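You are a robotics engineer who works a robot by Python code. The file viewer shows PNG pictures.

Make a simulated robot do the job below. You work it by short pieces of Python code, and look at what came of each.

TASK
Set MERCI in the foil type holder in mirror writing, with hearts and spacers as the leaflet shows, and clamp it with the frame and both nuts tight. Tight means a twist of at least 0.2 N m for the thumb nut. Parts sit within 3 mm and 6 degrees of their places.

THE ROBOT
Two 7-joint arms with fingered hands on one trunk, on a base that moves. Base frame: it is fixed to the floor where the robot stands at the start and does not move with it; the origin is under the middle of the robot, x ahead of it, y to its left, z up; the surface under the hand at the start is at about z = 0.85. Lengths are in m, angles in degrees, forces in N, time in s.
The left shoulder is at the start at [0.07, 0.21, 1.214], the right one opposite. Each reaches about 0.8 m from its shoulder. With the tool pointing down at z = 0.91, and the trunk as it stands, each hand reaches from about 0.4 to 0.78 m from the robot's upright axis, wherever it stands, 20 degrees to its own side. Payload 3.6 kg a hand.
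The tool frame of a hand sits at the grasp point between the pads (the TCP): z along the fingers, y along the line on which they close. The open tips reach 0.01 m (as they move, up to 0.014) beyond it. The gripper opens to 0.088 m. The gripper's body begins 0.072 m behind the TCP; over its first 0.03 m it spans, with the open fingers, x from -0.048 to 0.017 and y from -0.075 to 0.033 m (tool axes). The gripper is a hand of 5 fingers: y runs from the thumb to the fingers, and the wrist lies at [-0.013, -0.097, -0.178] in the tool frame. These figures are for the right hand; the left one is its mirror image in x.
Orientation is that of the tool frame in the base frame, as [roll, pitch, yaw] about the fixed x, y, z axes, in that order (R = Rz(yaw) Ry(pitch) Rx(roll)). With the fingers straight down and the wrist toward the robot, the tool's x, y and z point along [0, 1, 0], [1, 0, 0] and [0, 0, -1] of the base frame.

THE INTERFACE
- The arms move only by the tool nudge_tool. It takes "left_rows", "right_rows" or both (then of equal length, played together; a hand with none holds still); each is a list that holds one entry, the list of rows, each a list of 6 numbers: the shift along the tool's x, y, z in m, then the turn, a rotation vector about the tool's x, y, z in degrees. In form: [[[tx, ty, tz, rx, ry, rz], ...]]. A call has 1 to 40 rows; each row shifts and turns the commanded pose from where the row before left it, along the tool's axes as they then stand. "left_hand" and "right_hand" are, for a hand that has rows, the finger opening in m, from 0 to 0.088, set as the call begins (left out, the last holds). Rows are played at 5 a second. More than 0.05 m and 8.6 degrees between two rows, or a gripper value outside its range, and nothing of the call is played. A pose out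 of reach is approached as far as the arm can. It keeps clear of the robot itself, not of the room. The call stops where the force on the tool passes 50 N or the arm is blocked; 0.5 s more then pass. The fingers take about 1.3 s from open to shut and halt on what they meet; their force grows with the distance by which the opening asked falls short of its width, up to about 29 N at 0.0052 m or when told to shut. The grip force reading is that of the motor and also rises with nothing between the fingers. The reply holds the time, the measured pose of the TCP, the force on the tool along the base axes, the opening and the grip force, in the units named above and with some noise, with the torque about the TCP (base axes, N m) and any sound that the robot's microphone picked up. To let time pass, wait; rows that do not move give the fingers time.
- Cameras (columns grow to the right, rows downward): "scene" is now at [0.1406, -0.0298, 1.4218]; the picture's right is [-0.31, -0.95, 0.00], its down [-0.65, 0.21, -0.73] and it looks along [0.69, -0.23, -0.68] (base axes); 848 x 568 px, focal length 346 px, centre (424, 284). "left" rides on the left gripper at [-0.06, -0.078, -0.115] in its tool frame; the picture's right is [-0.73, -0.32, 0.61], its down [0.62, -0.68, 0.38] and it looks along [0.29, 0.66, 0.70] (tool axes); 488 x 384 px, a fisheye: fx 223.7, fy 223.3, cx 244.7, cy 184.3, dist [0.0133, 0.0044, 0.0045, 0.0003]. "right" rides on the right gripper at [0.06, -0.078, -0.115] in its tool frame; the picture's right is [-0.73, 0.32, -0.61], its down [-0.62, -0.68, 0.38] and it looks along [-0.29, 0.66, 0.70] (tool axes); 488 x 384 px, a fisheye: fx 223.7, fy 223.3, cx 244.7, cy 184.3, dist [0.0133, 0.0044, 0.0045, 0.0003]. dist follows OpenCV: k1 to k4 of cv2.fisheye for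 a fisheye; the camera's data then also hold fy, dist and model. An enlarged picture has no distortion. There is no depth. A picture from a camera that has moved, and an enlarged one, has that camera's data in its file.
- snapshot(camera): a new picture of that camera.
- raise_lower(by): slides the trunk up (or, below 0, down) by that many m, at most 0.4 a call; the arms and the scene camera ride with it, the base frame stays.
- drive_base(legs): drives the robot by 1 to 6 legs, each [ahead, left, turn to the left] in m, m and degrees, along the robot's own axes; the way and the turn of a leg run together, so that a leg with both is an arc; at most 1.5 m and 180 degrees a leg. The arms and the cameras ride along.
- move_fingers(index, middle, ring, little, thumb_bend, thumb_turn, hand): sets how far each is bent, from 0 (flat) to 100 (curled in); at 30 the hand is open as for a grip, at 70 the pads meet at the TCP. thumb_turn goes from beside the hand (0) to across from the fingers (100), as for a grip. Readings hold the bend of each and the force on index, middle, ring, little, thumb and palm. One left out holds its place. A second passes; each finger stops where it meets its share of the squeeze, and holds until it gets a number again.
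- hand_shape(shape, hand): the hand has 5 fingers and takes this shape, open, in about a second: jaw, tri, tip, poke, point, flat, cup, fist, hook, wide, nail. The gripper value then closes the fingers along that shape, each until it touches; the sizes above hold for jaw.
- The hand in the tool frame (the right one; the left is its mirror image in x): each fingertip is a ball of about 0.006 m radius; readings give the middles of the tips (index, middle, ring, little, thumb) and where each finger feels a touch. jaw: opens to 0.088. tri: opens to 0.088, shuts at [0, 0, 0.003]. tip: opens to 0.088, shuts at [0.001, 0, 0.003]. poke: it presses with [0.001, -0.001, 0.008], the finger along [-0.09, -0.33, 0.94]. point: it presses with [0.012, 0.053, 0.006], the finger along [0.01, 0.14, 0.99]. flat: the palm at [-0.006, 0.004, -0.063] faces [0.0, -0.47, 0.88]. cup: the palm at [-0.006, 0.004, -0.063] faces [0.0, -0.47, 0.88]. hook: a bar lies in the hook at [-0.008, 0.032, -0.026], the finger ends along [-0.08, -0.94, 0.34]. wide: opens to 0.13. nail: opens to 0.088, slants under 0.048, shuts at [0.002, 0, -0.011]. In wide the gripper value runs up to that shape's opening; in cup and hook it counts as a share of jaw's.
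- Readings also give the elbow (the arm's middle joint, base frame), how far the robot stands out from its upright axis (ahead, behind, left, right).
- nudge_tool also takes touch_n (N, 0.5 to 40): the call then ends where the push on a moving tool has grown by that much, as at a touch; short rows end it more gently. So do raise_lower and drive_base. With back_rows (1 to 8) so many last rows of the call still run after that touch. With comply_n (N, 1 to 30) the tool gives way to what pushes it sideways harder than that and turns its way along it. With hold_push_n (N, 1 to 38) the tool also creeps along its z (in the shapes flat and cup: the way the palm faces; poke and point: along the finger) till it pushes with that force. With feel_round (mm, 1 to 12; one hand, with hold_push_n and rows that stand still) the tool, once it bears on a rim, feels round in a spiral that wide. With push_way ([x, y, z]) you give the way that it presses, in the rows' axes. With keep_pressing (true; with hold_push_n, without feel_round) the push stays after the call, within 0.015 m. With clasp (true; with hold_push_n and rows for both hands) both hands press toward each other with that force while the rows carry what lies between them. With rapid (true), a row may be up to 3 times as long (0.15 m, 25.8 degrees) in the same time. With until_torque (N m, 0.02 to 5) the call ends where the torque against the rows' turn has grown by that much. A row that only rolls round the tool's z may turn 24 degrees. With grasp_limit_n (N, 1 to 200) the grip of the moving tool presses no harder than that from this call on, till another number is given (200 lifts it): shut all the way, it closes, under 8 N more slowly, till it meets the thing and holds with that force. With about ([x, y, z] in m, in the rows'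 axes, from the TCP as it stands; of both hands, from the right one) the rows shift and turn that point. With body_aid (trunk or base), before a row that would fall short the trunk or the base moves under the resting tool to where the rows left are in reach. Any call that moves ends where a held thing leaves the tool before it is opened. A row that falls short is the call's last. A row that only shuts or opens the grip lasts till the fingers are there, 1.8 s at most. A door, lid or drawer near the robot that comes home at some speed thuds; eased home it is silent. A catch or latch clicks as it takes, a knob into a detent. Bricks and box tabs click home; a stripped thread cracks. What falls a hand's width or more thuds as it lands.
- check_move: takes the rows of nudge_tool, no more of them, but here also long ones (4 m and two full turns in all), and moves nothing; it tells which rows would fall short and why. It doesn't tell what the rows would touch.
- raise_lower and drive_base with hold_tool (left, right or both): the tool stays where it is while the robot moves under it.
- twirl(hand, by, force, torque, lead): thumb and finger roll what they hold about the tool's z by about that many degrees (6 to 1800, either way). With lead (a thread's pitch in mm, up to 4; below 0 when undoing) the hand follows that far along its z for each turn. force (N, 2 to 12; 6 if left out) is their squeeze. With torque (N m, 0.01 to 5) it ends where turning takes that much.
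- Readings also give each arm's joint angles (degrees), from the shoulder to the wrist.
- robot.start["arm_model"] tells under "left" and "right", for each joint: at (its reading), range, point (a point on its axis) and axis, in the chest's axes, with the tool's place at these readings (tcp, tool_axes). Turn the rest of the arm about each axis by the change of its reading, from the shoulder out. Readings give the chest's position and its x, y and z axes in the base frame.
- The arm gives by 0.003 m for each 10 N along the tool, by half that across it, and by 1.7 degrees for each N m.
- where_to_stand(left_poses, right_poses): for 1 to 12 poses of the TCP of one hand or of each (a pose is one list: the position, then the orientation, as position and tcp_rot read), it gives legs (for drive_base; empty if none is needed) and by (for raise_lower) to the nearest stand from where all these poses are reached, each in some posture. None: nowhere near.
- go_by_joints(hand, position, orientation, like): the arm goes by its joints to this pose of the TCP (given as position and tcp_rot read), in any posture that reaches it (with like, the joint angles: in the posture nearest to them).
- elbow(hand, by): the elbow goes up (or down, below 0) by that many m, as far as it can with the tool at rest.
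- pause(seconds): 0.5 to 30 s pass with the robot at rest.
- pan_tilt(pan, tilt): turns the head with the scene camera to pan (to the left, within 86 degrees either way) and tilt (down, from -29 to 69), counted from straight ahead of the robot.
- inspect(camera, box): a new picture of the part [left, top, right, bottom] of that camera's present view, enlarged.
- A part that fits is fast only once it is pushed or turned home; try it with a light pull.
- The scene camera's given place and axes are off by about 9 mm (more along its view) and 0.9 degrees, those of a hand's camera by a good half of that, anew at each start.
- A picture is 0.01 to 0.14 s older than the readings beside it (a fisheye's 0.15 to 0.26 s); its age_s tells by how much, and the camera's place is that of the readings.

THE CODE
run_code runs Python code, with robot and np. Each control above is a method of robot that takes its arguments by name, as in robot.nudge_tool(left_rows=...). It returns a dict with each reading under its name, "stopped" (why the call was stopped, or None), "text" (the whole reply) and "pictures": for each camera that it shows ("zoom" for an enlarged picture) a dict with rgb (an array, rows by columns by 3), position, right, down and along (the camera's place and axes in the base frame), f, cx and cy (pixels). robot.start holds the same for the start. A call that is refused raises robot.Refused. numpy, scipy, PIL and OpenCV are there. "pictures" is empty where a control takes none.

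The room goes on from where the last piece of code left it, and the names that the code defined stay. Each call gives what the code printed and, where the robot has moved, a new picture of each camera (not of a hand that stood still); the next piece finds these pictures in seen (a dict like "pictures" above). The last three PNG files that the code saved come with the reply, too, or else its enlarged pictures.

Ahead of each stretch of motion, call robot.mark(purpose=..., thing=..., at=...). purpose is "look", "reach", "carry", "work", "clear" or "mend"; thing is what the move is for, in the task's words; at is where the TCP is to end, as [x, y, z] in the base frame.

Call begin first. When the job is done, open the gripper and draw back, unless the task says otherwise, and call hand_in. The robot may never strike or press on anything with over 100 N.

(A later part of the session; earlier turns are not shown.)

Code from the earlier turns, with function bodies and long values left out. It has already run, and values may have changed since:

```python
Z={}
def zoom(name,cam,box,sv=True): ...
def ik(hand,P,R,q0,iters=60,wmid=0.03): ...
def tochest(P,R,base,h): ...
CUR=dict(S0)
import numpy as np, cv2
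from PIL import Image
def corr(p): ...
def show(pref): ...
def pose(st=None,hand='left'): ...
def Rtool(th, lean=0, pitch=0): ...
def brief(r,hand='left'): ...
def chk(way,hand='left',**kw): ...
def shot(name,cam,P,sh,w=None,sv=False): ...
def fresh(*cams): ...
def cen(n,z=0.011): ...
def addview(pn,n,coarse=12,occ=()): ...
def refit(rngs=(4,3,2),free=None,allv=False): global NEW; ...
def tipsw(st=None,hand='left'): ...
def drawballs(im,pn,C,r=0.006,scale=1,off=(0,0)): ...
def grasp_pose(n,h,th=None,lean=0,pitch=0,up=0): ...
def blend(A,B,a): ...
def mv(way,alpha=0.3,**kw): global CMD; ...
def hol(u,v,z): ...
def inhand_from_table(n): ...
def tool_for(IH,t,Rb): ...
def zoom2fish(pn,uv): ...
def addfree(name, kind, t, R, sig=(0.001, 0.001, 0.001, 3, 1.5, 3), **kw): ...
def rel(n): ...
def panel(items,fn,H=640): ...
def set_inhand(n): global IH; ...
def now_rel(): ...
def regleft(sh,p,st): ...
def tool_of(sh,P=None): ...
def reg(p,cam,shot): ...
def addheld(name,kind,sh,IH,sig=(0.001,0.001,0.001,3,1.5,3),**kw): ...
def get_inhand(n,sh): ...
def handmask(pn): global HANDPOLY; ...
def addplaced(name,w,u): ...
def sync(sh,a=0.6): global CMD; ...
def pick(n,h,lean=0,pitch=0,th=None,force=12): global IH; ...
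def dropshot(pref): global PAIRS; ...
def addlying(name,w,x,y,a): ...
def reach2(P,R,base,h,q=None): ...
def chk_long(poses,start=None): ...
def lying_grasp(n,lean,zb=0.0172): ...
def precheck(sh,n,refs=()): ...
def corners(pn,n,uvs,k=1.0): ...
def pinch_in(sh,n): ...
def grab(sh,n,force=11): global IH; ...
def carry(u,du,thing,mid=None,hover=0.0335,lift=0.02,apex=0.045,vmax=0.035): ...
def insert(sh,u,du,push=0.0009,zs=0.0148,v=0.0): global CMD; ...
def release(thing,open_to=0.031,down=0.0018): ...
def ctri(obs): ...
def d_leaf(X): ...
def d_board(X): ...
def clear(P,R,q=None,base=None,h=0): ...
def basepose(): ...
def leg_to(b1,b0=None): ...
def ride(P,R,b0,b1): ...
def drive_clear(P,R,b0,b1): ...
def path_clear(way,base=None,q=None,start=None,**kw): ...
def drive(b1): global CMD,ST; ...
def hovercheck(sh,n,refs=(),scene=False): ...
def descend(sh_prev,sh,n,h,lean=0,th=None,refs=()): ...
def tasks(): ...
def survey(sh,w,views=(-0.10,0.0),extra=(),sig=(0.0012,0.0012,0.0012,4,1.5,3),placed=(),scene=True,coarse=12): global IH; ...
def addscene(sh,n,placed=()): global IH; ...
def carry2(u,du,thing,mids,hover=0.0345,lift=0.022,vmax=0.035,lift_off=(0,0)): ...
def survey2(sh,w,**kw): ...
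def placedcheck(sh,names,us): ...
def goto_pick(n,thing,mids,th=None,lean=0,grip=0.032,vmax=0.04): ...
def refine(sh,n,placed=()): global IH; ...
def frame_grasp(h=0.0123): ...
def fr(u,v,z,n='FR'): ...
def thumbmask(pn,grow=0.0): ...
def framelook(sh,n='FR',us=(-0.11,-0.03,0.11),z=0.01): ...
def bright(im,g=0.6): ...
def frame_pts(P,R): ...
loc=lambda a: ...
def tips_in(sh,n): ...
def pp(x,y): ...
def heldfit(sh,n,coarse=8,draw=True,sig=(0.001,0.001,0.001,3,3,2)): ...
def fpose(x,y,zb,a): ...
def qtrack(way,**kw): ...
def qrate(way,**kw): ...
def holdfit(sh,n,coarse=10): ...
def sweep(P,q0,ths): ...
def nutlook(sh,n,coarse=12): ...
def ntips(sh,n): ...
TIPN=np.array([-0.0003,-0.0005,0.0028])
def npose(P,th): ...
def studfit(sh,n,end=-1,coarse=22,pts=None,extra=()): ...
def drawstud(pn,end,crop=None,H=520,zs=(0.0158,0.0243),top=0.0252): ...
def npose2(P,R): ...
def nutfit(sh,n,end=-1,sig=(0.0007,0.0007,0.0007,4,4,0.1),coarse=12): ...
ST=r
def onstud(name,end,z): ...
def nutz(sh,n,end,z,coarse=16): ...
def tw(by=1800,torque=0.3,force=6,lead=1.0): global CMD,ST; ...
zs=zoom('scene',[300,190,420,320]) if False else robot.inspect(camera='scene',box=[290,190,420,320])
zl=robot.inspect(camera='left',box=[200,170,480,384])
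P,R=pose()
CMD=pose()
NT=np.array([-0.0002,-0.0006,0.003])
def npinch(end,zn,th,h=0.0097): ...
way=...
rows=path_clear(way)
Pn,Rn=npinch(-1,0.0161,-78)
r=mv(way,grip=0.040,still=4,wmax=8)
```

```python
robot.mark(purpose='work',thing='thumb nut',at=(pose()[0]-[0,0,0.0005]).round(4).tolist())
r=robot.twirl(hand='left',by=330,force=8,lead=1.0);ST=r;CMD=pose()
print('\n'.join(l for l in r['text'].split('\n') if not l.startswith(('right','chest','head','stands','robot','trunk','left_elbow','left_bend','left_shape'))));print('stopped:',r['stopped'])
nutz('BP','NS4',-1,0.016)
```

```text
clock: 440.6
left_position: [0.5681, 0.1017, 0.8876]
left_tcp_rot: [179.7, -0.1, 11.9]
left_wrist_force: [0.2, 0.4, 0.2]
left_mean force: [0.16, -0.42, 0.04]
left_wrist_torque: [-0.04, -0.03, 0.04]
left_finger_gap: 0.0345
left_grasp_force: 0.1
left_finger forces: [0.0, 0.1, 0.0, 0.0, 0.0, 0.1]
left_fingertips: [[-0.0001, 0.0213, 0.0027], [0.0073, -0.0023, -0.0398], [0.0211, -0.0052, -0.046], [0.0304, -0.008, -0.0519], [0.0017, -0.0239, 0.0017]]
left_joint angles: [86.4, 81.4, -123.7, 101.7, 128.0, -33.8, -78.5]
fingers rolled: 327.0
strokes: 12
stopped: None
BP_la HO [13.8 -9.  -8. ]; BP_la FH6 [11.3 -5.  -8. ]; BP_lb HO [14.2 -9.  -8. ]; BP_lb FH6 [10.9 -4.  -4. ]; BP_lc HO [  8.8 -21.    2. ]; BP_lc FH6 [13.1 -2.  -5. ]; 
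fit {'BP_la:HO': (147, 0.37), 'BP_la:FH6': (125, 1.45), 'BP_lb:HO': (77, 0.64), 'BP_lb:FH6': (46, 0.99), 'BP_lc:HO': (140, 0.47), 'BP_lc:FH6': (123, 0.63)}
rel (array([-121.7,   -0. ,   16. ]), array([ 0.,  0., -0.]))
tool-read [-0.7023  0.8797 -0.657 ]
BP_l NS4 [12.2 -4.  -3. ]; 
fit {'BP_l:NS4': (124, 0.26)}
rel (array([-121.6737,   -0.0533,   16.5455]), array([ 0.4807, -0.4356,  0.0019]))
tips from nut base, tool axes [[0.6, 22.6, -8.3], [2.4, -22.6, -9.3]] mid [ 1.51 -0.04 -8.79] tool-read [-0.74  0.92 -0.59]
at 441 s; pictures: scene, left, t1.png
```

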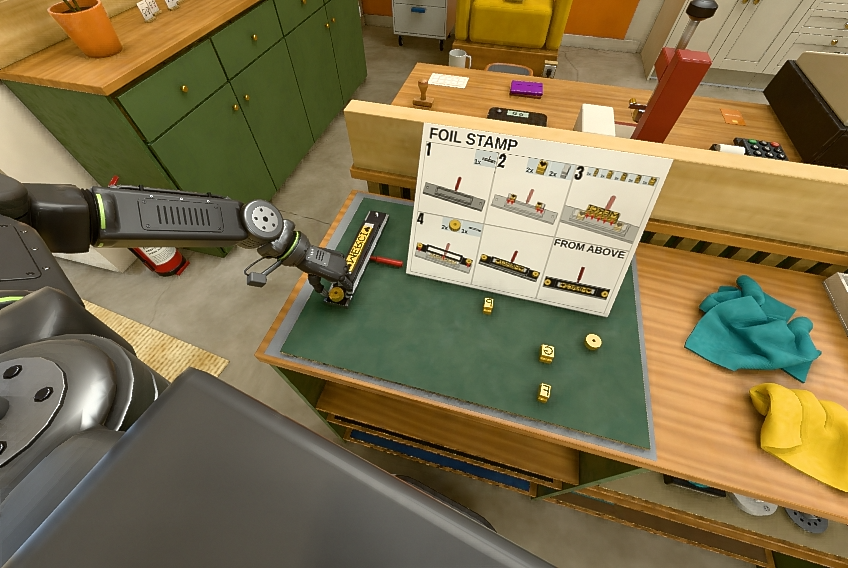

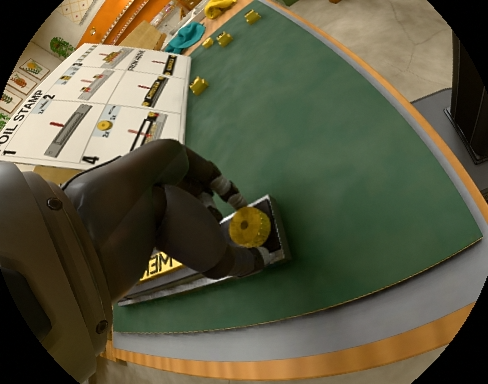

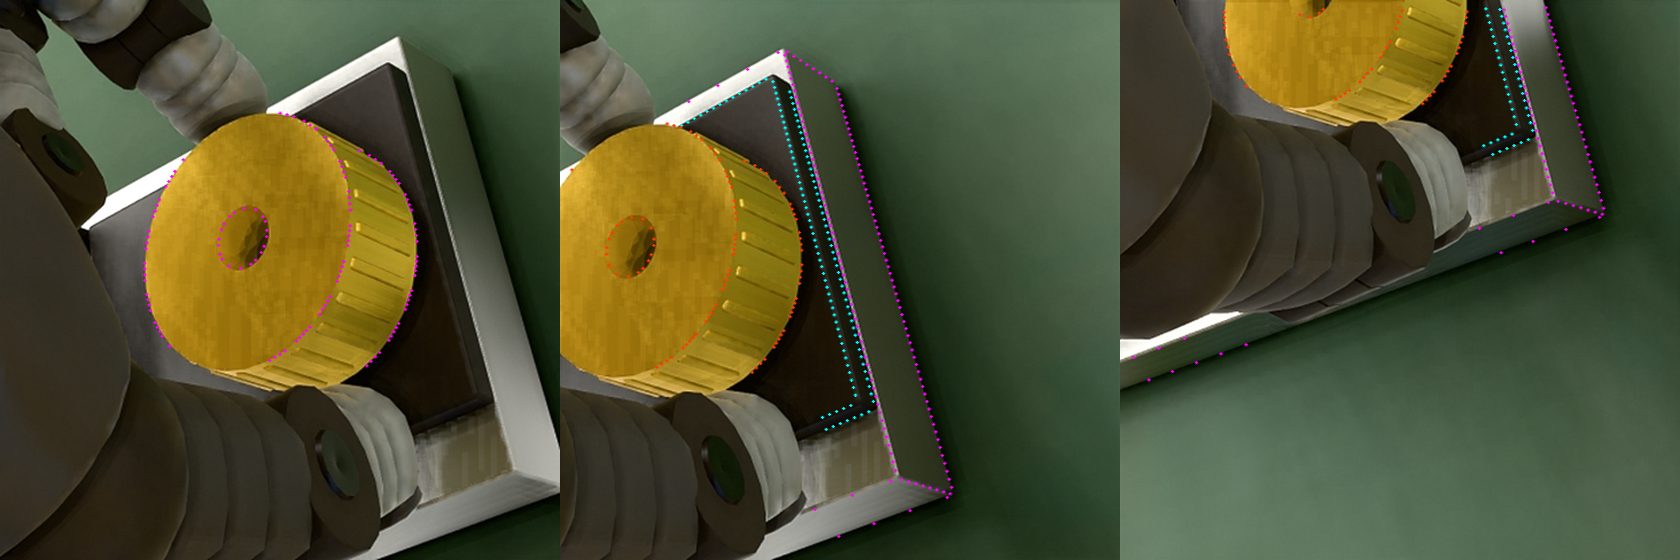

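```python
sync('BP',0.9)
Pn,Rn=npinch(-1,0.0165,-78,h=0.0093)
robot.mark(purpose='work',thing='thumb nut',at=Pn.round(4).tolist())
r=mv([(Pn,Rn)],grip=0.0,still=5,grasp_limit_n=20)
print(ST['left_finger forces'],ST['left_touch'],ST['left_fingertips'])
def wturn(deg,tq,step=1.2):
    global ST,CMD
    n=int(round(deg/step));r=robot.nudge_tool(left_rows=[[[0,0,0,0,0,step]]*n],until_torque=tq);ST=r;CMD=pose()
    print('\n'.join(l for l in r['text'].split('\n') if not l.startswith(('right','chest','head','stands','robot','trunk','left_elbow','left_bend','left_shape'))));return r
fresh('left','scene');shot('BQ_l','left',cen('NS4',0.01),'BQ')
r=wturn(42,0.28)
fresh('left','scene');shot('BR_l','left',cen('NS4',0.01),'BR')
Image.fromarray(np.hstack([cv2.resize(Z[k]['rgb'],(700,700),interpolation=cv2.INTER_CUBIC) for k in ('BQ_l','BR_l')])).save('t1.png')
```

```text
t 442.5 pos [0.5697 0.1021 0.887 ] rot [-180.0, -0.3, 12.0] F [3.5, 0.6, 0.2] T [-0.01, -0.02, 0.02] gap 0.0209 grip 20.4 ff [16.1, 0.0, 0.0, 0.0, 15.8, 0.1] stopped None
   tips [0.0, 0.0152, 0.0028] [-0.0001, -0.0153, 0.0015] q [86.8, 81.4, -123.8, 101.8, 126.9, -34.0, -77.5] chest [0.1153, -0.159, 1.2615]
   | left_mean force: [1.65, 0.42, 0.29]
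   | left_touch: [[-0.001, 0.0133, 0.0025], -, -, -, [-0.0017, -0.0129, 0.0018]]
   | right_mean force: [-0.05, 0.1, -0.27]
   | left joints allow a turn about the tool's z of: [150.0, -20.0]
   err mm [ 2.9635 -1.0698 -1.2679] deg [ 0.0624 -0.2934 -0.    ]
[16.1, 0.0, 0.0, 0.0, 15.8, 0.1] [[-0.001, 0.0133, 0.0025], None, None, None, [-0.0017, -0.0129, 0.0018]] [[0.0, 0.0152, 0.0028], [0.0072, -0.0032, -0.0491], [0.0218, -0.0064, -0.0531], [0.0302, -0.0056, -0.0584], [-0.0001, -0.0153, 0.0015]]
clock: 451.4
left_position: [0.5669, 0.1032, 0.8882]
left_tcp_rot: [-179.9, 0.0, -19.9]
left_wrist_force: [0.0, 0.8, -0.2]
left_wrist_torque: [0.0, -0.03, 0.29]
left_finger_gap: 0.0204
left_grasp_force: 20.2
left_finger forces: [18.5, 0.1, 0.1, 0.1, 18.7, 0.0]
left_fingertips: [[0.0, 0.0152, 0.0028], [0.0069, -0.0014, -0.0494], [0.0211, -0.0036, -0.0547], [0.0312, -0.0046, -0.059], [-0.0006, -0.0158, 0.0023]]
left_touch: [[-0.0009, 0.0141, 0.0027], -, -, -, [-0.001, -0.0125, 0.0018]]
left_joint angles: [82.7, 72.8, -117.7, 90.8, 131.7, -56.4, -104.7]
left joints allow a turn about the tool's z of: [120.0, -50.0]
stopped in row 28 (left hand): the torque grew by the amount asked; the commanded pose is now the measured one
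at 451 s; pictures: scene, left, t1.png
```

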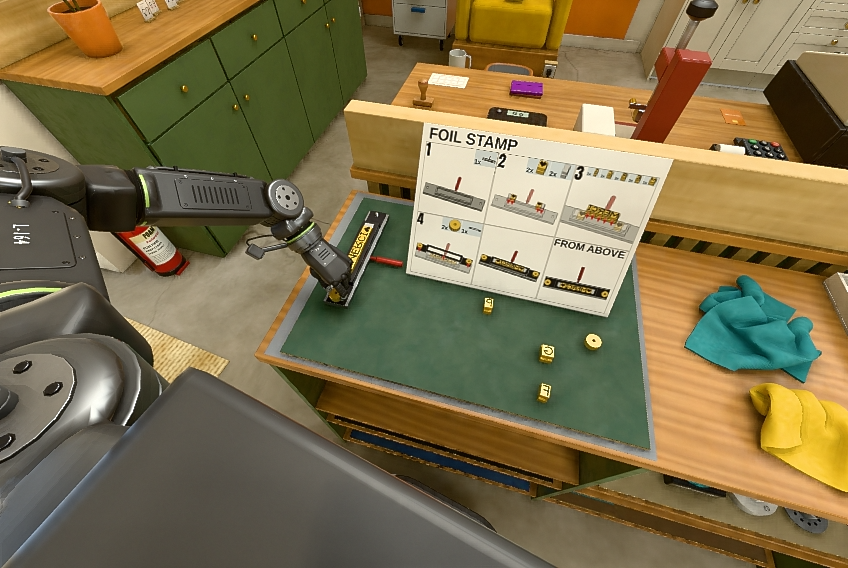

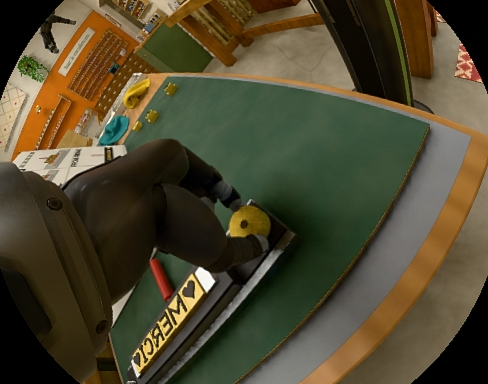

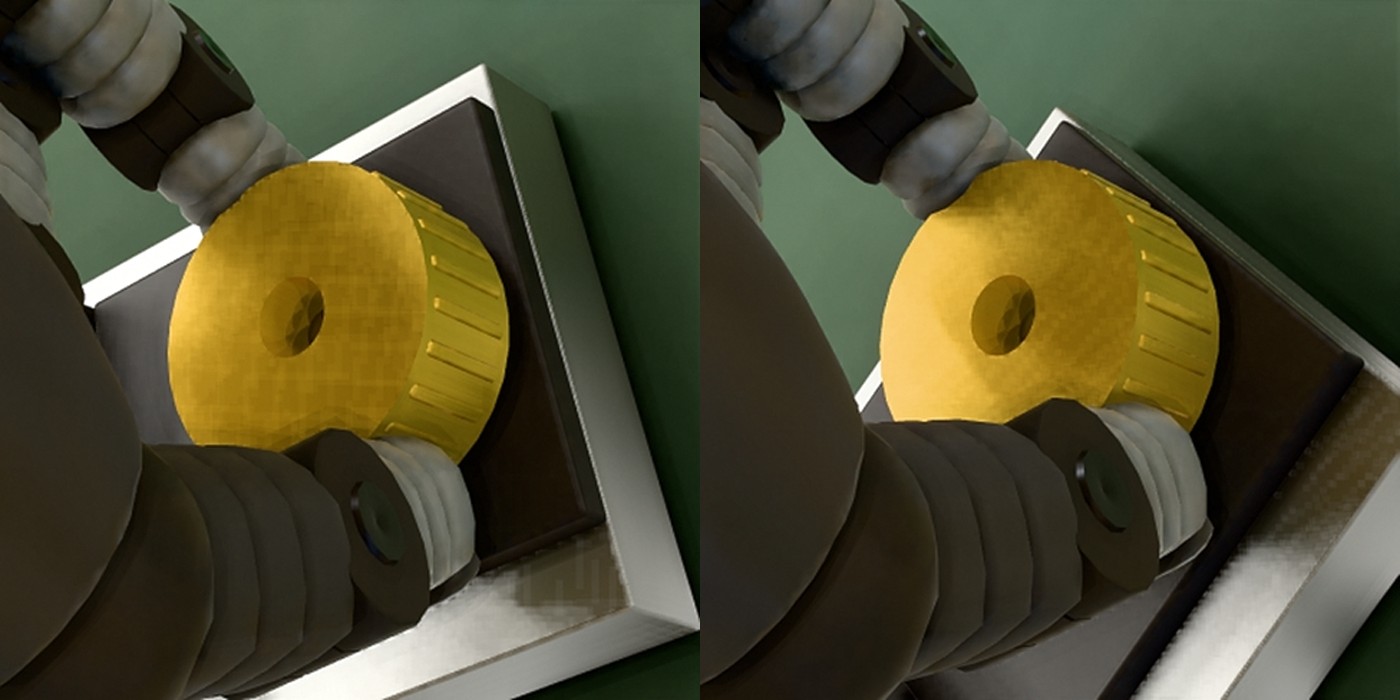

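```python
T=[]
for i in range(6):
    s_=robot.snapshot(camera='left');T.append(s_.get('left_wrist_torque'))
print(T,s_.get('clock'))
# plan to the second nut
sync_=None
N=cen('N1',0.0);print(N)
way=[(CMD[0]+[0,0,0.03],Rtool(-108),0.012),(np.array([0.555,0.03,0.945]),Rtool(-96)),(np.array([0.54,-0.17,0.955]),Rtool(-72)),(N+[-0.012,0.03,0.062],Rtool(-60)),(N+[0,0,0.034],Rtool(-60),0.012)]
rows=path_clear(way);qtrack(way)
```

```text
[None, None, None, None, None, None] None
[ 0.591  -0.4004  0.8595]
rows 21 min leaflet/board/mat [ 51 265  47] ik err 0 q end [  76.    3. -107.   74.   54.  -38.   44.]
[  84.   74. -118.   92.  131.  -57. -103.] 0.1
[  85.   75. -117.   93.  130.  -58. -101.] 0.2
[  87.   77. -117.   95.  130.  -58.  -99.] 0.2
[  89.   78. -117.  102.  126.  -54.  -88.] 0.0
[  91.   77. -118.  109.  121.  -47.  -74.] 0.1
[  92.   74. -119.  114.  115.  -41.  -61.] 0.1
[  94.   70. -121.  117.  107.  -35.  -46.] 0.1
[  96.   65. -123.  120.   95.  -30.  -28.] 0.2
[  96.   59. -124.  122.   81.  -27.   -6.] 0.0
[  94.   53. -121.  122.   66.  -29.   15.] 0.0
[  90.   47. -117.  122.   57.  -33.   30.] 0.1
[  87.   41. -113.  118.   53.  -37.   37.] 0.0
[  85.   33. -110.  113.   51.  -40.   42.] 0.0
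[  83.   25. -109.  106.   51.  -41.   45.] 0.0
[  82.   19. -108.   98.   51.  -42.   47.] 0.0
[  80.   13. -107.   91.   52.  -42.   48.] 0.0
[  79.   10. -107.   86.   52.  -42.   48.] 0.0
[  78.    7. -107.   82.   53.  -41.   47.] 0.0
[  77.    5. -107.   78.   54.  -40.   45.] 0.4
[  76.    3. -107.   75.   54.  -39.   44.] 0.3
[  76.    3. -107.   74.   54.  -38.   44.] 0.0
at 451 s; pictures: none, as the robot has not moved
```

```python
for i in range(2):
    r=robot.pause(seconds=0.5);ST=r;print(r['left_wrist_torque'],r['left_mean force'],r['left_tcp_rot'],r['left_finger forces'])
```

```text
[-0.03, -0.02, 0.28] [-1.07, 0.4, -0.04] [-179.9, 0.0, -19.8] [19.0, 0.0, 0.0, 0.0, 18.9, 0.0]
[-0.02, 0.01, 0.26] [-0.94, 0.03, 0.07] [-179.9, 0.0, -19.8] [18.9, 0.0, 0.1, 0.0, 18.8, 0.0]
at 452 s; pictures: scene
```

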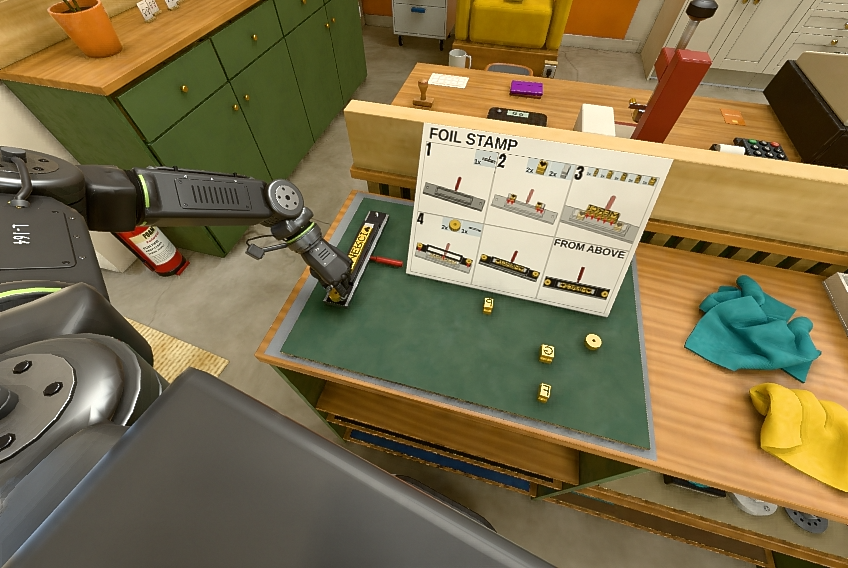

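```python
robot.mark(purpose='work',thing='thumb nut',at=pose()[0].round(4).tolist())
r=wturn(14.4,0.08)
fresh('left','scene');shot('BS_l','left',cen('NS4',0.01),'BS')
Image.fromarray(np.hstack([cv2.resize(Z[k]['rgb'],(700,700),interpolation=cv2.INTER_CUBIC) for k in ('BR_l','BS_l')])).save('t1.png')
```

```text
clock: 454.2
left_position: [0.5667, 0.103, 0.8883]
left_tcp_rot: [-179.8, -0.3, -24.7]
left_wrist_force: [-0.1, 1.1, -0.3]
left_wrist_torque: [0.0, -0.01, 0.35]
left_finger_gap: 0.0201
left_grasp_force: 19.6
left_finger forces: [19.6, 0.0, 0.0, 0.0, 19.9, 0.0]
left_fingertips: [[-0.0011, 0.0163, 0.0029], [0.0069, -0.0014, -0.0494], [0.0211, -0.0036, -0.0547], [0.0312, -0.0046, -0.059], [0.0012, -0.0161, 0.0019]]
left_touch: [[-0.0009, 0.0128, 0.003], -, -, -, [0.0017, -0.0128, 0.0021]]
left_joint angles: [82.3, 71.6, -117.0, 89.6, 131.2, -59.2, -108.0]
left joints allow a turn about the tool's z of: [110.0, -50.0]
stopped in row 6 (left hand): the torque grew by the amount asked; the commanded pose is now the measured one
at 454 s; pictures: scene, left, t1.png
```

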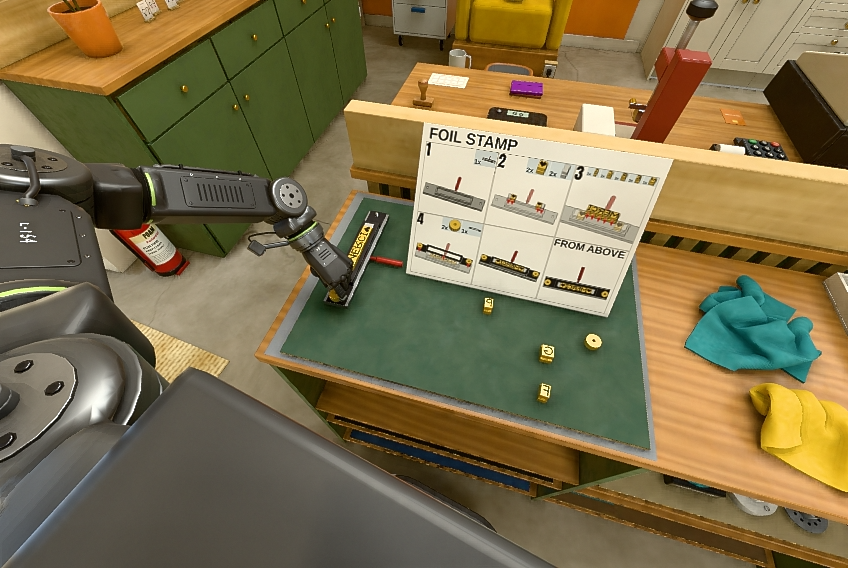

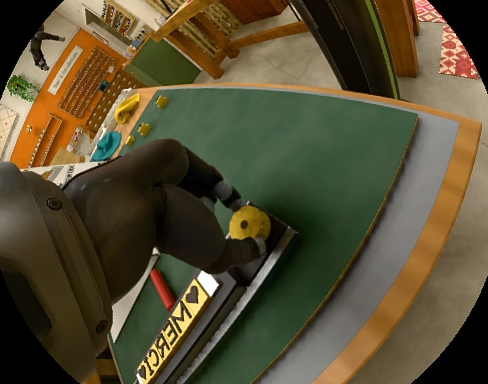

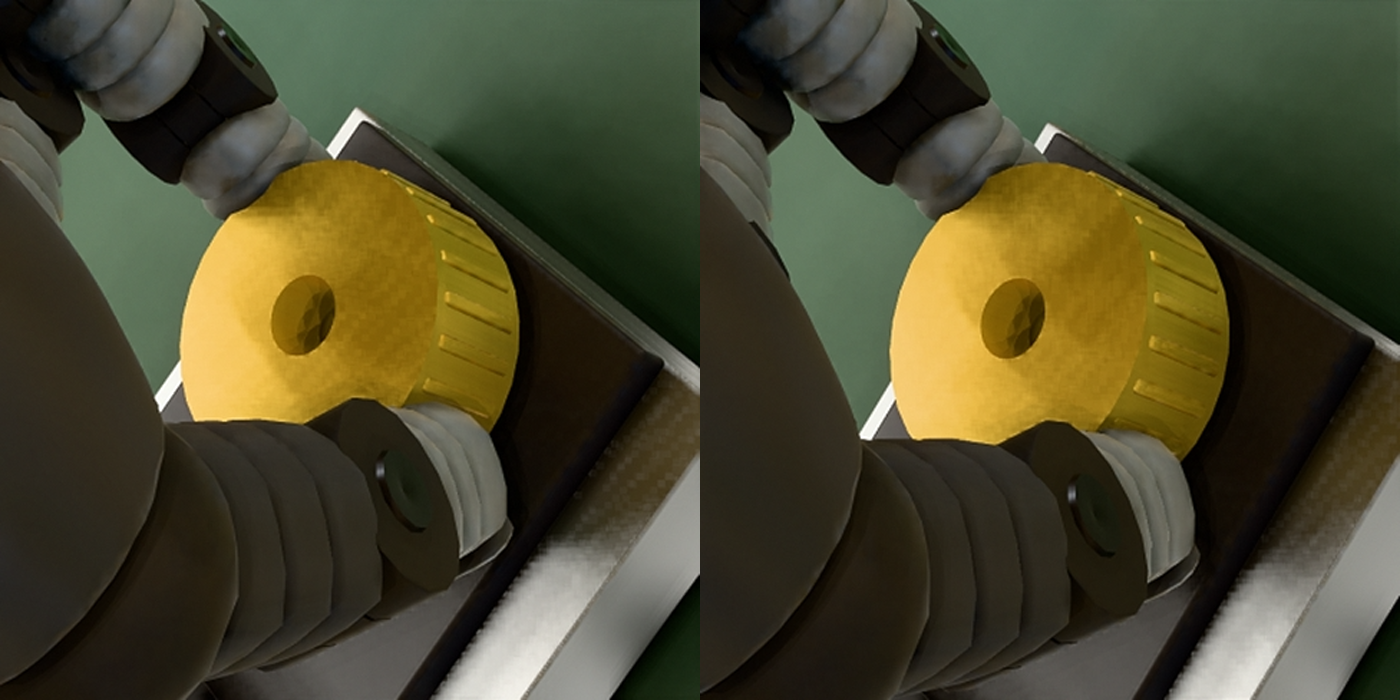

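```python
robot.mark(purpose='clear',thing='thumb nut',at=(CMD[0]+[0,0,0.03]).round(4).tolist())
r=mv([],grip=0.042,still=3,grasp_limit_n=6)
R=Rtool(-60);P=cen('N1',0.0105)-R@TIPN
way=[(CMD[0]+[0,0,0.03],Rtool(-112),0.012),(np.array([0.555,0.03,0.945]),Rtool(-98)),(np.array([0.54,-0.17,0.955]),Rtool(-72)),(N+[-0.010,0.025,0.062],Rtool(-60)),(P+[0,0,0.024],R,0.012),(P,R,0.006)]
rows=path_clear(way)
robot.mark(purpose='reach',thing='thumb nut',at=P.round(4).tolist())
r=mv(way,still=4)
pn=nutlook('BT','N1',20);refit(rngs=(5,3,2),free=lambda a:a.startswith('BT_'))
x=ntips('BT','N1');panel([(pn,['N1'],None)],'t1.png',H=600)
```

```text
t 456.2 pos [0.5667 0.1027 0.8887] rot [-180.0, -0.2, -25.2] F [-0.2, -0.9, 0.8] T [-0.01, 0.02, 0.0] gap 0.0416 grip 0.0 ff [0.0, 0.0, 0.1, 0.0, 0.1, 0.0] stopped None
   tips [0.0001, 0.0262, 0.0031] [-0.0003, -0.0277, 0.0016] q [82.3, 71.5, -117.0, 89.6, 131.1, -59.6, -108.3] chest [0.1138, -0.1608, 1.2611]
   | left_mean force: [-0.1, 0.01, -0.04]
   | right_mean force: [0.12, 0.24, -0.17]
   | left joints allow a turn about the tool's z of: [110.0, -50.0]
   err mm [ 0.  -0.3  0.4] deg [-0.1392  0.175  -0.5009]
rows 25 min leaflet/board/mat [ 42 259  27] ik err 0 q end [  74.    2. -108.   71.   53.  -36.   43.]
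t 462.6 pos [ 0.5881 -0.4028  0.8729] rot [-180.0, 0.0, 29.3] F [0.3, -0.3, 0.6] T [-0.02, 0.03, -0.03] gap 0.0417 grip 0.0 ff [0.1, 0.1, 0.1, 0.0, 0.0, 0.0] stopped None
   tips [0.0001, 0.0262, 0.0031] [-0.0003, -0.0277, 0.0016] q [72.5, 2.3, -106.5, 72.2, 52.0, -37.4, 42.1] chest [0.1145, -0.1615, 1.2631]
   | left_mean force: [-0.05, -0.21, -0.36]
   | right_mean force: [-0.13, 0.03, -0.09]
   | left joints allow a turn about the tool's z of: [10.0, -80.0]
   err mm [-3.3814 -2.1248  0.1321] deg [ 0.   0.  -0.7]
BT_l N1 [14.  1. -7.]; 
fit {'BT_l:N1': (114, 0.22)}
tips from nut base, tool axes [[-2.9, 25.9, -10.4], [-3.3, -28.0, -11.9]] mid [ -3.13  -1.04 -11.17] tool-read [0.11 1.17 0.09]
at 463 s; pictures: scene, left, t1.png
```

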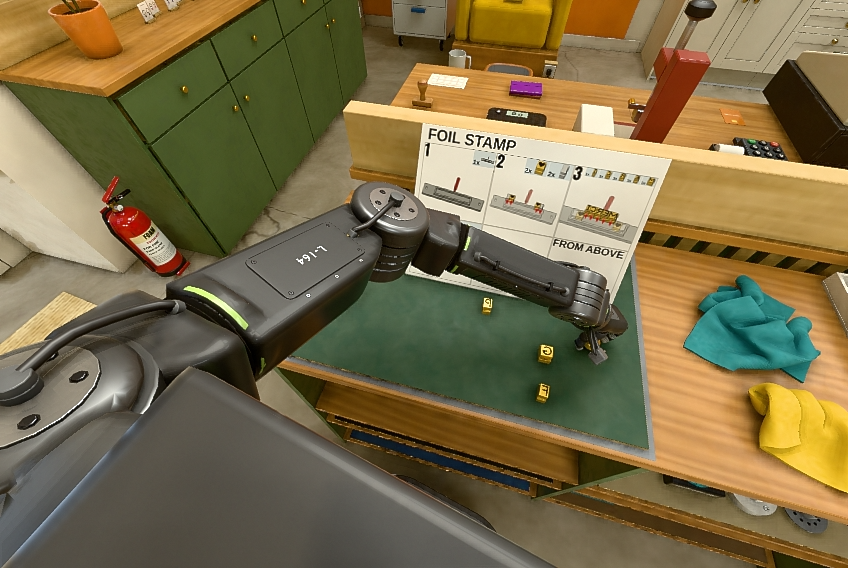

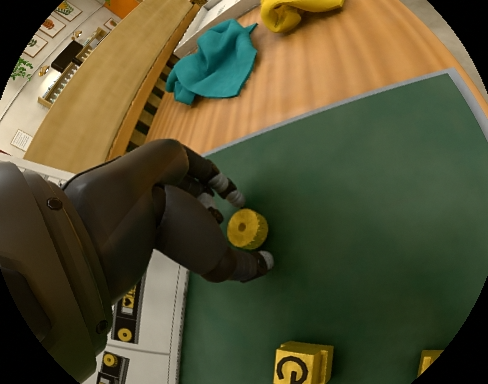

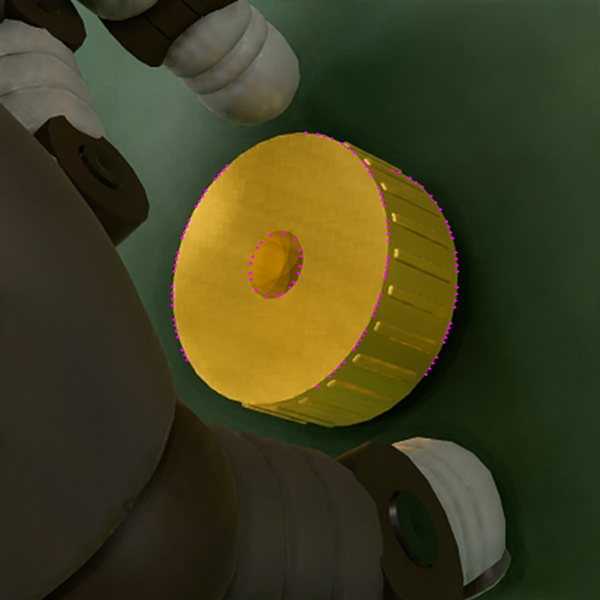

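```python
sync('BT',0.9);R=Rtool(-60.5);TIPN=np.array([-0.0001,-0.0007,0.0026])
P=cen('N1',0.0097)-R@TIPN
robot.mark(purpose='reach',thing='thumb nut',at=P.round(4).tolist())
r=mv([(P,R,0.002)],grip=0.036,still=3)
pn=nutlook('BU','N1',12);refit(rngs=(5,3,2),free=lambda a:a.startswith('BU_'))
x=ntips('BU','N1')
if abs(x.mean(0)[0])<1.1 and abs(x.mean(0)[1])<1.5 and 8.6<-x.mean(0)[2]<11:
    r=mv([],grip=0.0,still=5,grasp_limit_n=6)
    print(ST['left_finger forces'],ST['left_touch'],ST['left_fingertips'])
    pn=nutlook('BV','N1');refit(rngs=(5,3,2),free=lambda a:a.startswith('BV_'));x=ntips('BV','N1')
panel([(pn,['N1'],None)],'t1.png',H=600)
```

```text
t 463.7 pos [ 0.5916 -0.3994  0.8712] rot [-180.0, 0.0, 29.3] F [-0.3, -0.2, 1.1] T [-0.02, -0.01, -0.02] gap 0.037 grip 0.1 ff [0.0, 0.0, 0.0, 0.0, 0.0, 0.1] stopped None
   tips [-0.0004, 0.0244, 0.0027] [-0.0006, -0.0246, 0.0025] q [72.5, 2.6, -106.5, 71.8, 52.5, -37.0, 41.3] chest [0.1145, -0.1614, 1.2631]
   | left_mean force: [0.07, -0.28, -0.32]
   | right_mean force: [0.22, 0.13, -0.25]
   | left joints allow a turn about the tool's z of: [10.0, -80.0]
   err mm [ 0.1967  1.5522 -0.5679] deg [ 0.   0.  -0.2]
BU_l N1 [14.  2.  1.]; 
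fit {'BU_l:N1': (127, 0.33)}
tips from nut base, tool axes [[0.6, 23.8, -9.6], [0.4, -25.2, -9.8]] mid [ 0.5  -0.69 -9.66] tool-read [-0.04  0.02  0.53]
t 465.7 pos [ 0.5916 -0.3993  0.8713] rot [-180.0, 0.0, 29.3] F [-1.2, -0.2, 0.7] T [0.0, -0.01, 0.02] gap 0.0226 grip 6.3 ff [4.6, 0.0, 0.1, 0.1, 4.7, 0.0] stopped None
   tips [-0.001, 0.0165, 0.0033] [0.0001, -0.0166, 0.0014] q [72.5, 2.6, -106.5, 71.8, 52.5, -37.0, 41.3] chest [0.1145, -0.1614, 1.2631]
   | left_mean force: [-0.11, 0.08, 0.19]
   | left_touch: [[-0.0015, 0.0117, 0.003], -, -, -, [0.0002, -0.0131, 0.0021]]
   | right_mean force: [0.11, -0.21, 0.08]
   | left joints allow a turn about the tool's z of: [10.0, -80.0]
   err mm [ 0.1377  1.1866 -0.2975] deg [ 0.    0.   -0.14]
[4.6, 0.0, 0.1, 0.1, 4.7, 0.0] [[-0.0015, 0.0117, 0.003], None, None, None, [0.0002, -0.0131, 0.0021]] [[-0.001, 0.0165, 0.0033], [0.0071, -0.003, -0.0465], [0.0214, -0.0062, -0.0516], [0.0297, -0.0072, -0.0574], [0.0001, -0.0166, 0.0014]]
BV_l N1 [13.6  4.  10. ]; 
fit {'BV_l:N1': (90, 0.4)}
tips from nut base, tool axes [[-0.1, 16.7, -9.3], [1.0, -16.4, -11.2]] mid [  0.41   0.15 -10.26] tool-read [ 0.23 -0.83  0.78]
at 466 s; pictures: scene, left, t1.png
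```

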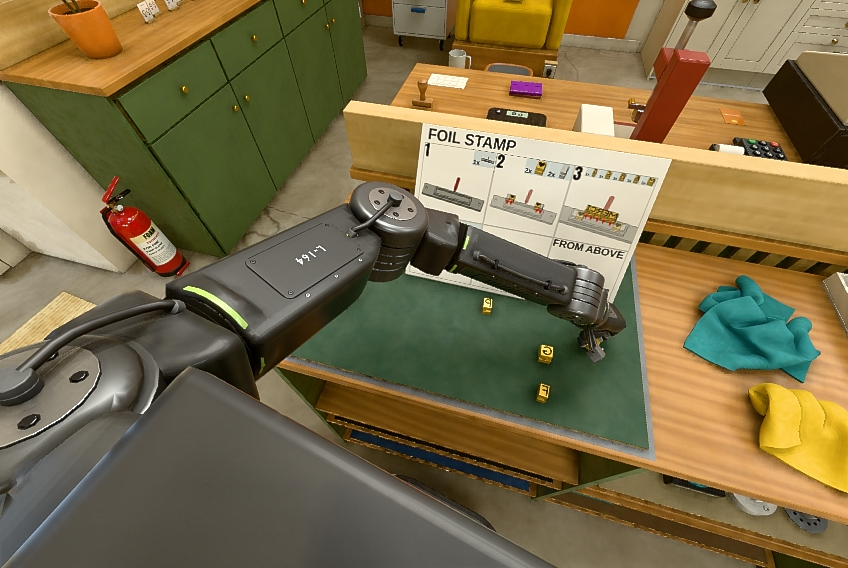

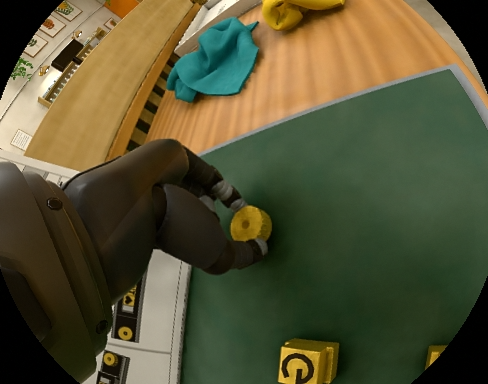

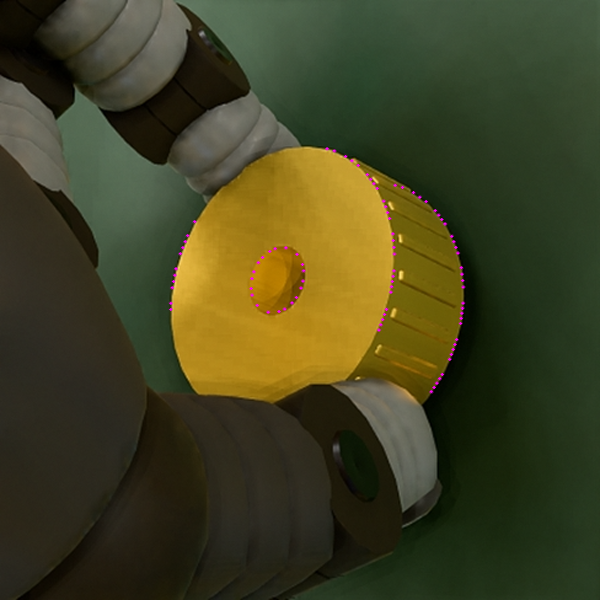

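```python
IH=get_inhand('N1','BV');print(IH[0]*1000);sync('BV',0.6)
b0=basepose();print(b0);SF=hol(0.1217,0,0)
for dy in (0.0,0.12,0.2,0.28):
  for h in (0.047,0.0):
    base=(b0[0],b0[1]+dy,b0[2]);q=np.array([75,49,-105,51,125,-31,-40.]);o=[]
    for th in range(-35,-116,-10):
        q,e=ik('left',*tochest(SF+[0,0,0.03],Rtool(th),base,h),q);o.append('%d:%s'%(th,('q4 %d q6 %d'%(q[3],q[5])) if e<0.001 else 'X'))
    print(dy,h,' | '.join(o))
```

```text
[-0.864  -0.2014 12.6132]
(0.1116, -0.1592, -12.0)
0.0 0.047 -35:q4 51 q6 -30 | -45:q4 42 q6 -40 | -55:q4 28 q6 -52 | -65:X | -75:X | -85:X | -95:X | -105:X | -115:X
0.0 0.0 -35:q4 58 q6 -32 | -45:q4 51 q6 -41 | -55:q4 41 q6 -51 | -65:q4 24 q6 -63 | -75:X | -85:X | -95:X | -105:X | -115:X
0.12 0.047 -35:q4 59 q6 -21 | -45:q4 53 q6 -29 | -55:q4 44 q6 -39 | -65:q4 32 q6 -50 | -75:X | -85:X | -95:X | -105:X | -115:X
0.12 0.0 -35:q4 65 q6 -24 | -45:q4 60 q6 -31 | -55:q4 53 q6 -40 | -65:q4 44 q6 -49 | -75:q4 30 q6 -61 | -85:X | -95:X | -105:X | -115:X
0.2 0.047 -35:q4 57 q6 -18 | -45:q4 51 q6 -26 | -55:q4 44 q6 -35 | -65:q4 32 q6 -46 | -75:X | -85:X | -95:X | -105:X | -115:X
0.2 0.0 -35:q4 63 q6 -21 | -45:q4 59 q6 -28 | -55:q4 52 q6 -36 | -65:q4 43 q6 -45 | -75:q4 30 q6 -56 | -85:X | -95:X | -105:X | -115:X
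0.28 0.047 -35:q4 49 q6 -19 | -45:q4 43 q6 -26 | -55:q4 35 q6 -35 | -65:q4 14 q6 -48 | -75:X | -85:X | -95:X | -105:X | -115:X
0.28 0.0 -35:q4 56 q6 -22 | -45:q4 52 q6 -27 | -55:q4 45 q6 -35 | -65:q4 35 q6 -44 | -75:X | -85:X | -95:X | -105:X | -115:X
at 466 s; pictures: none, as the robot has not moved
```

```python
base=b0
for h in (-0.03,-0.06,-0.10,-0.14):
    q=np.array([75,49,-105,51,125,-31,-40.]);o=[]
    for th in range(-30,-91,-8):
        q,e=ik('left',*tochest(SF+[0,0,0.029],Rtool(th),base,h),q);o.append('%d:%s'%(th,('q4 %d q6 %d'%(q[3],q[5])) if e<0.001 else 'X'))
    print(h,' | '.join(o))
DZ=0.11
R=Rtool(-35)
way=[(CMD[0]+[0,0,0.012],None,0.006),(CMD[0]+[-0.006,0.006,0.05],Rtool(-60)),(np.array([0.56,-0.20,0.975]),Rtool(-52)),(np.array([0.60,0.02,1.005]),Rtool(-42)),(np.array([0.72,0.095,1.015]),Rtool(-36)),npose2(SF+[0,0,0.036+DZ],R)]
rows=path_clear(way,vmax=0.035,wmax=5);qtrack(way,vmax=0.035,wmax=5)
print(robot.check_move(left_rows=[np.array(rows).tolist()])['text'])
```

```text
-0.03 -30:q4 64 q6 -31 | -38:q4 59 q6 -36 | -46:q4 53 q6 -43 | -54:q4 46 q6 -50 | -62:q4 37 q6 -59 | -70:q4 21 q6 -70 | -78:X | -86:X
-0.06 -30:q4 67 q6 -34 | -38:q4 62 q6 -39 | -46:q4 56 q6 -45 | -54:q4 49 q6 -52 | -62:q4 41 q6 -60 | -70:q4 29 q6 -69 | -78:X | -86:X
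-0.1 -30:q4 69 q6 -38 | -38:q4 64 q6 -42 | -46:q4 59 q6 -48 | -54:q4 52 q6 -55 | -62:q4 44 q6 -62 | -70:q4 34 q6 -71 | -78:X | -86:X
-0.14 -30:q4 69 q6 -43 | -38:q4 65 q6 -47 | -46:q4 60 q6 -52 | -54:q4 53 q6 -58 | -62:q4 45 q6 -65 | -70:q4 35 q6 -73 | -78:X | -86:X
rows 24 min leaflet/board/mat [42 68 27] ik err 0 q end [  90.   57. -105.   65.  111.  -42.  -24.]
[  72.    2. -107.   71.   53.  -37.   41.] 0.1
[  73.    3. -106.   72.   54.  -37.   41.] 0.0
[  75.    4. -105.   75.   54.  -40.   42.] 0.0
[  78.    7. -104.   82.   53.  -44.   46.] 0.0
[  80.   11. -104.   89.   51.  -46.   49.] 0.0
[  81.   16. -104.   97.   49.  -49.   53.] 0.0
[  82.   23. -104.  105.   47.  -50.   55.] 0.0
[  82.   31. -104.  113.   45.  -51.   57.] 0.0
[  83.   38. -105.  119.   45.  -51.   57.] 0.0
[  84.   45. -106.  123.   45.  -51.   56.] 0.0
[  86.   51. -107.  127.   46.  -50.   54.] 0.0
[  87.   59. -108.  129.   48.  -48.   50.] 0.0
[  89.   65. -109.  130.   51.  -45.   44.] 0.0
[  91.   72. -110.  130.   55.  -43.   38.] 0.0
[  93.   77. -111.  128.   60.  -42.   31.] 0.0
[  94.   81. -111.  126.   66.  -41.   24.] 0.0
[  95.   83. -111.  123.   71.  -40.   18.] 0.0
[  96.   83. -111.  117.   77.  -40.   11.] 0.0
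[  96.   81. -110.  109.   84.  -39.    4.] 0.0
[  96.   77. -110.  100.   90.  -39.   -3.] 0.0
[  95.   72. -109.   92.   96.  -39.   -7.] 0.0
[  94.   67. -108.   82.  102.  -40.  -13.] 0.0
[  91.   60. -106.   71.  108.  -41.  -20.] 0.1
[  90.   57. -105.   65.  111.  -42.  -24.] 0.0
every row is in reach
left fingertips at the last pose, as now bent (base frame): [[0.82, 0.091, 1.014], [0.809, 0.108, 1.064], [0.815, 0.121, 1.069], [0.819, 0.129, 1.074], [0.794, 0.11, 1.015]]
at 466 s; pictures: scene
```

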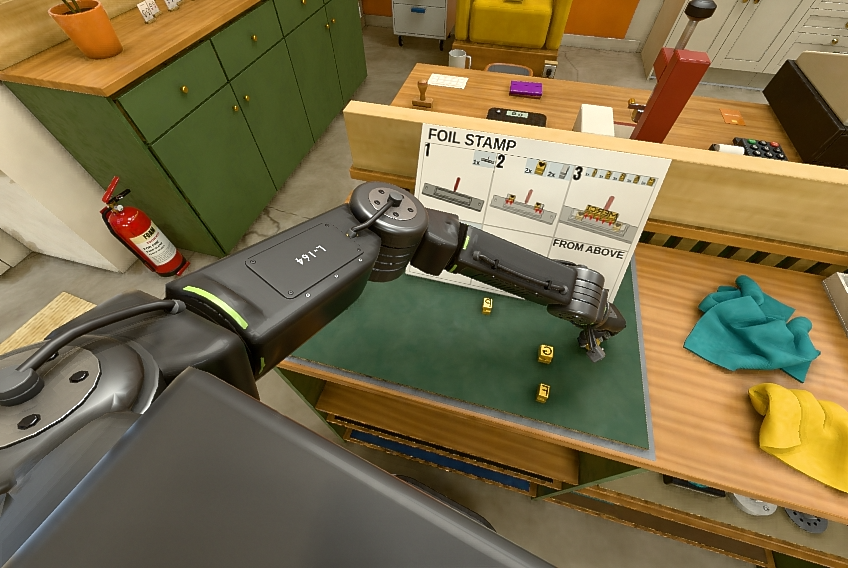

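```python
robot.mark(purpose='carry',thing='thumb nut',at=npose2(SF+[0,0,0.0204],R)[0].round(4).tolist())
r=mv(way,vmax=0.035,wmax=5,still=0)
assert not r['stopped'] and ST['left_finger_gap']>0.018
by=float(npose2(SF+[0,0,0.036],R)[0][2]-CMD[0][2]);print(by)
r=robot.raise_lower(by=by);ST=r;brief(r);CMD=(CMD[0]+[0,0,by],CMD[1]);CMD=blend(CMD,pose(),0.5)
print(ST['left_finger forces'],ST['left_touch'])
sh='BW';n='NH5'
fresh('left','scene');regleft(sh,CUR['left'],ST);addheld(n,'nut',sh,IH,sig=(0.0007,0.0007,0.0007,4,4,0.1))
pn=nutlook(sh,n,14);refit(rngs=(5,3,2),free=lambda a:a.startswith(n+'.'));show([n+'.'])
shot('BW_lw','left',hol(0.105,0,0.016),'BW',w=220);thumbmask('BW_lw')
panel([(pn,[n],None),('BW_lw',[n,'HO','FH6'],None)],'t1.png',H=700)
```

```text
t 471.9 pos [0.808  0.1    1.0173] rot [179.9, 0.0, 55.0] F [-0.1, 0.3, -0.7] T [0.0, 0.02, 0.03] gap 0.0199 grip 6.5 ff [5.1, 0.0, 0.0, 0.1, 5.1, 0.0] stopped None
   tips [0.0003, 0.0161, 0.0034] [0.0002, -0.0177, 0.0022] q [89.6, 58.4, -102.4, 66.9, 108.3, -42.7, -22.1] chest [0.1146, -0.1607, 1.261]
   | left_touch: [[-0.0011, 0.0124, 0.0027], -, -, -, [0.0004, -0.0136, 0.002]]
   | left joints allow a turn about the tool's z of: [40.0, -120.0]
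   err mm [-2.4339  0.2554 -0.781 ] deg [-0.0574 -0.0819 -0.    ]
-0.10976568723391811
t 474.0 pos [0.8069 0.1005 0.9075] rot [179.9, 0.1, 55.0] F [-0.4, -0.4, 0.2] T [-0.02, -0.01, 0.01] gap 0.0199 grip 5.6 ff [5.2, 0.1, 0.0, 0.0, 5.2, 0.0] stopped None
   tips [0.0003, 0.0161, 0.0034] [0.0002, -0.0177, 0.0022] q [90.6, 58.1, -104.5, 66.6, 109.8, -41.9, -22.7] chest [0.1145, -0.1599, 1.1543]
   | left_touch: [[-0.0009, 0.0122, 0.0028], -, -, -, [0.0005, -0.0134, 0.0024]]
[5.2, 0.1, 0.0, 0.0, 5.2, 0.0] [[-0.0009, 0.0122, 0.0028], None, None, None, [0.0005, -0.0134, 0.0024]]
BW_l NH5 [13.1  4.   6. ]; 
fit {'BW_l:NH5': (90, 0.48)}
NH5.x=-0.07(0.38)  NH5.y=0.60(0.34)  NH5.z=-0.52(0.47)  NH5.rx=-0.23(1.22)  NH5.ry=-0.87(0.68)  NH5.a=0.00(0.10)
at 474 s; pictures: scene, right, left, t1.png
```

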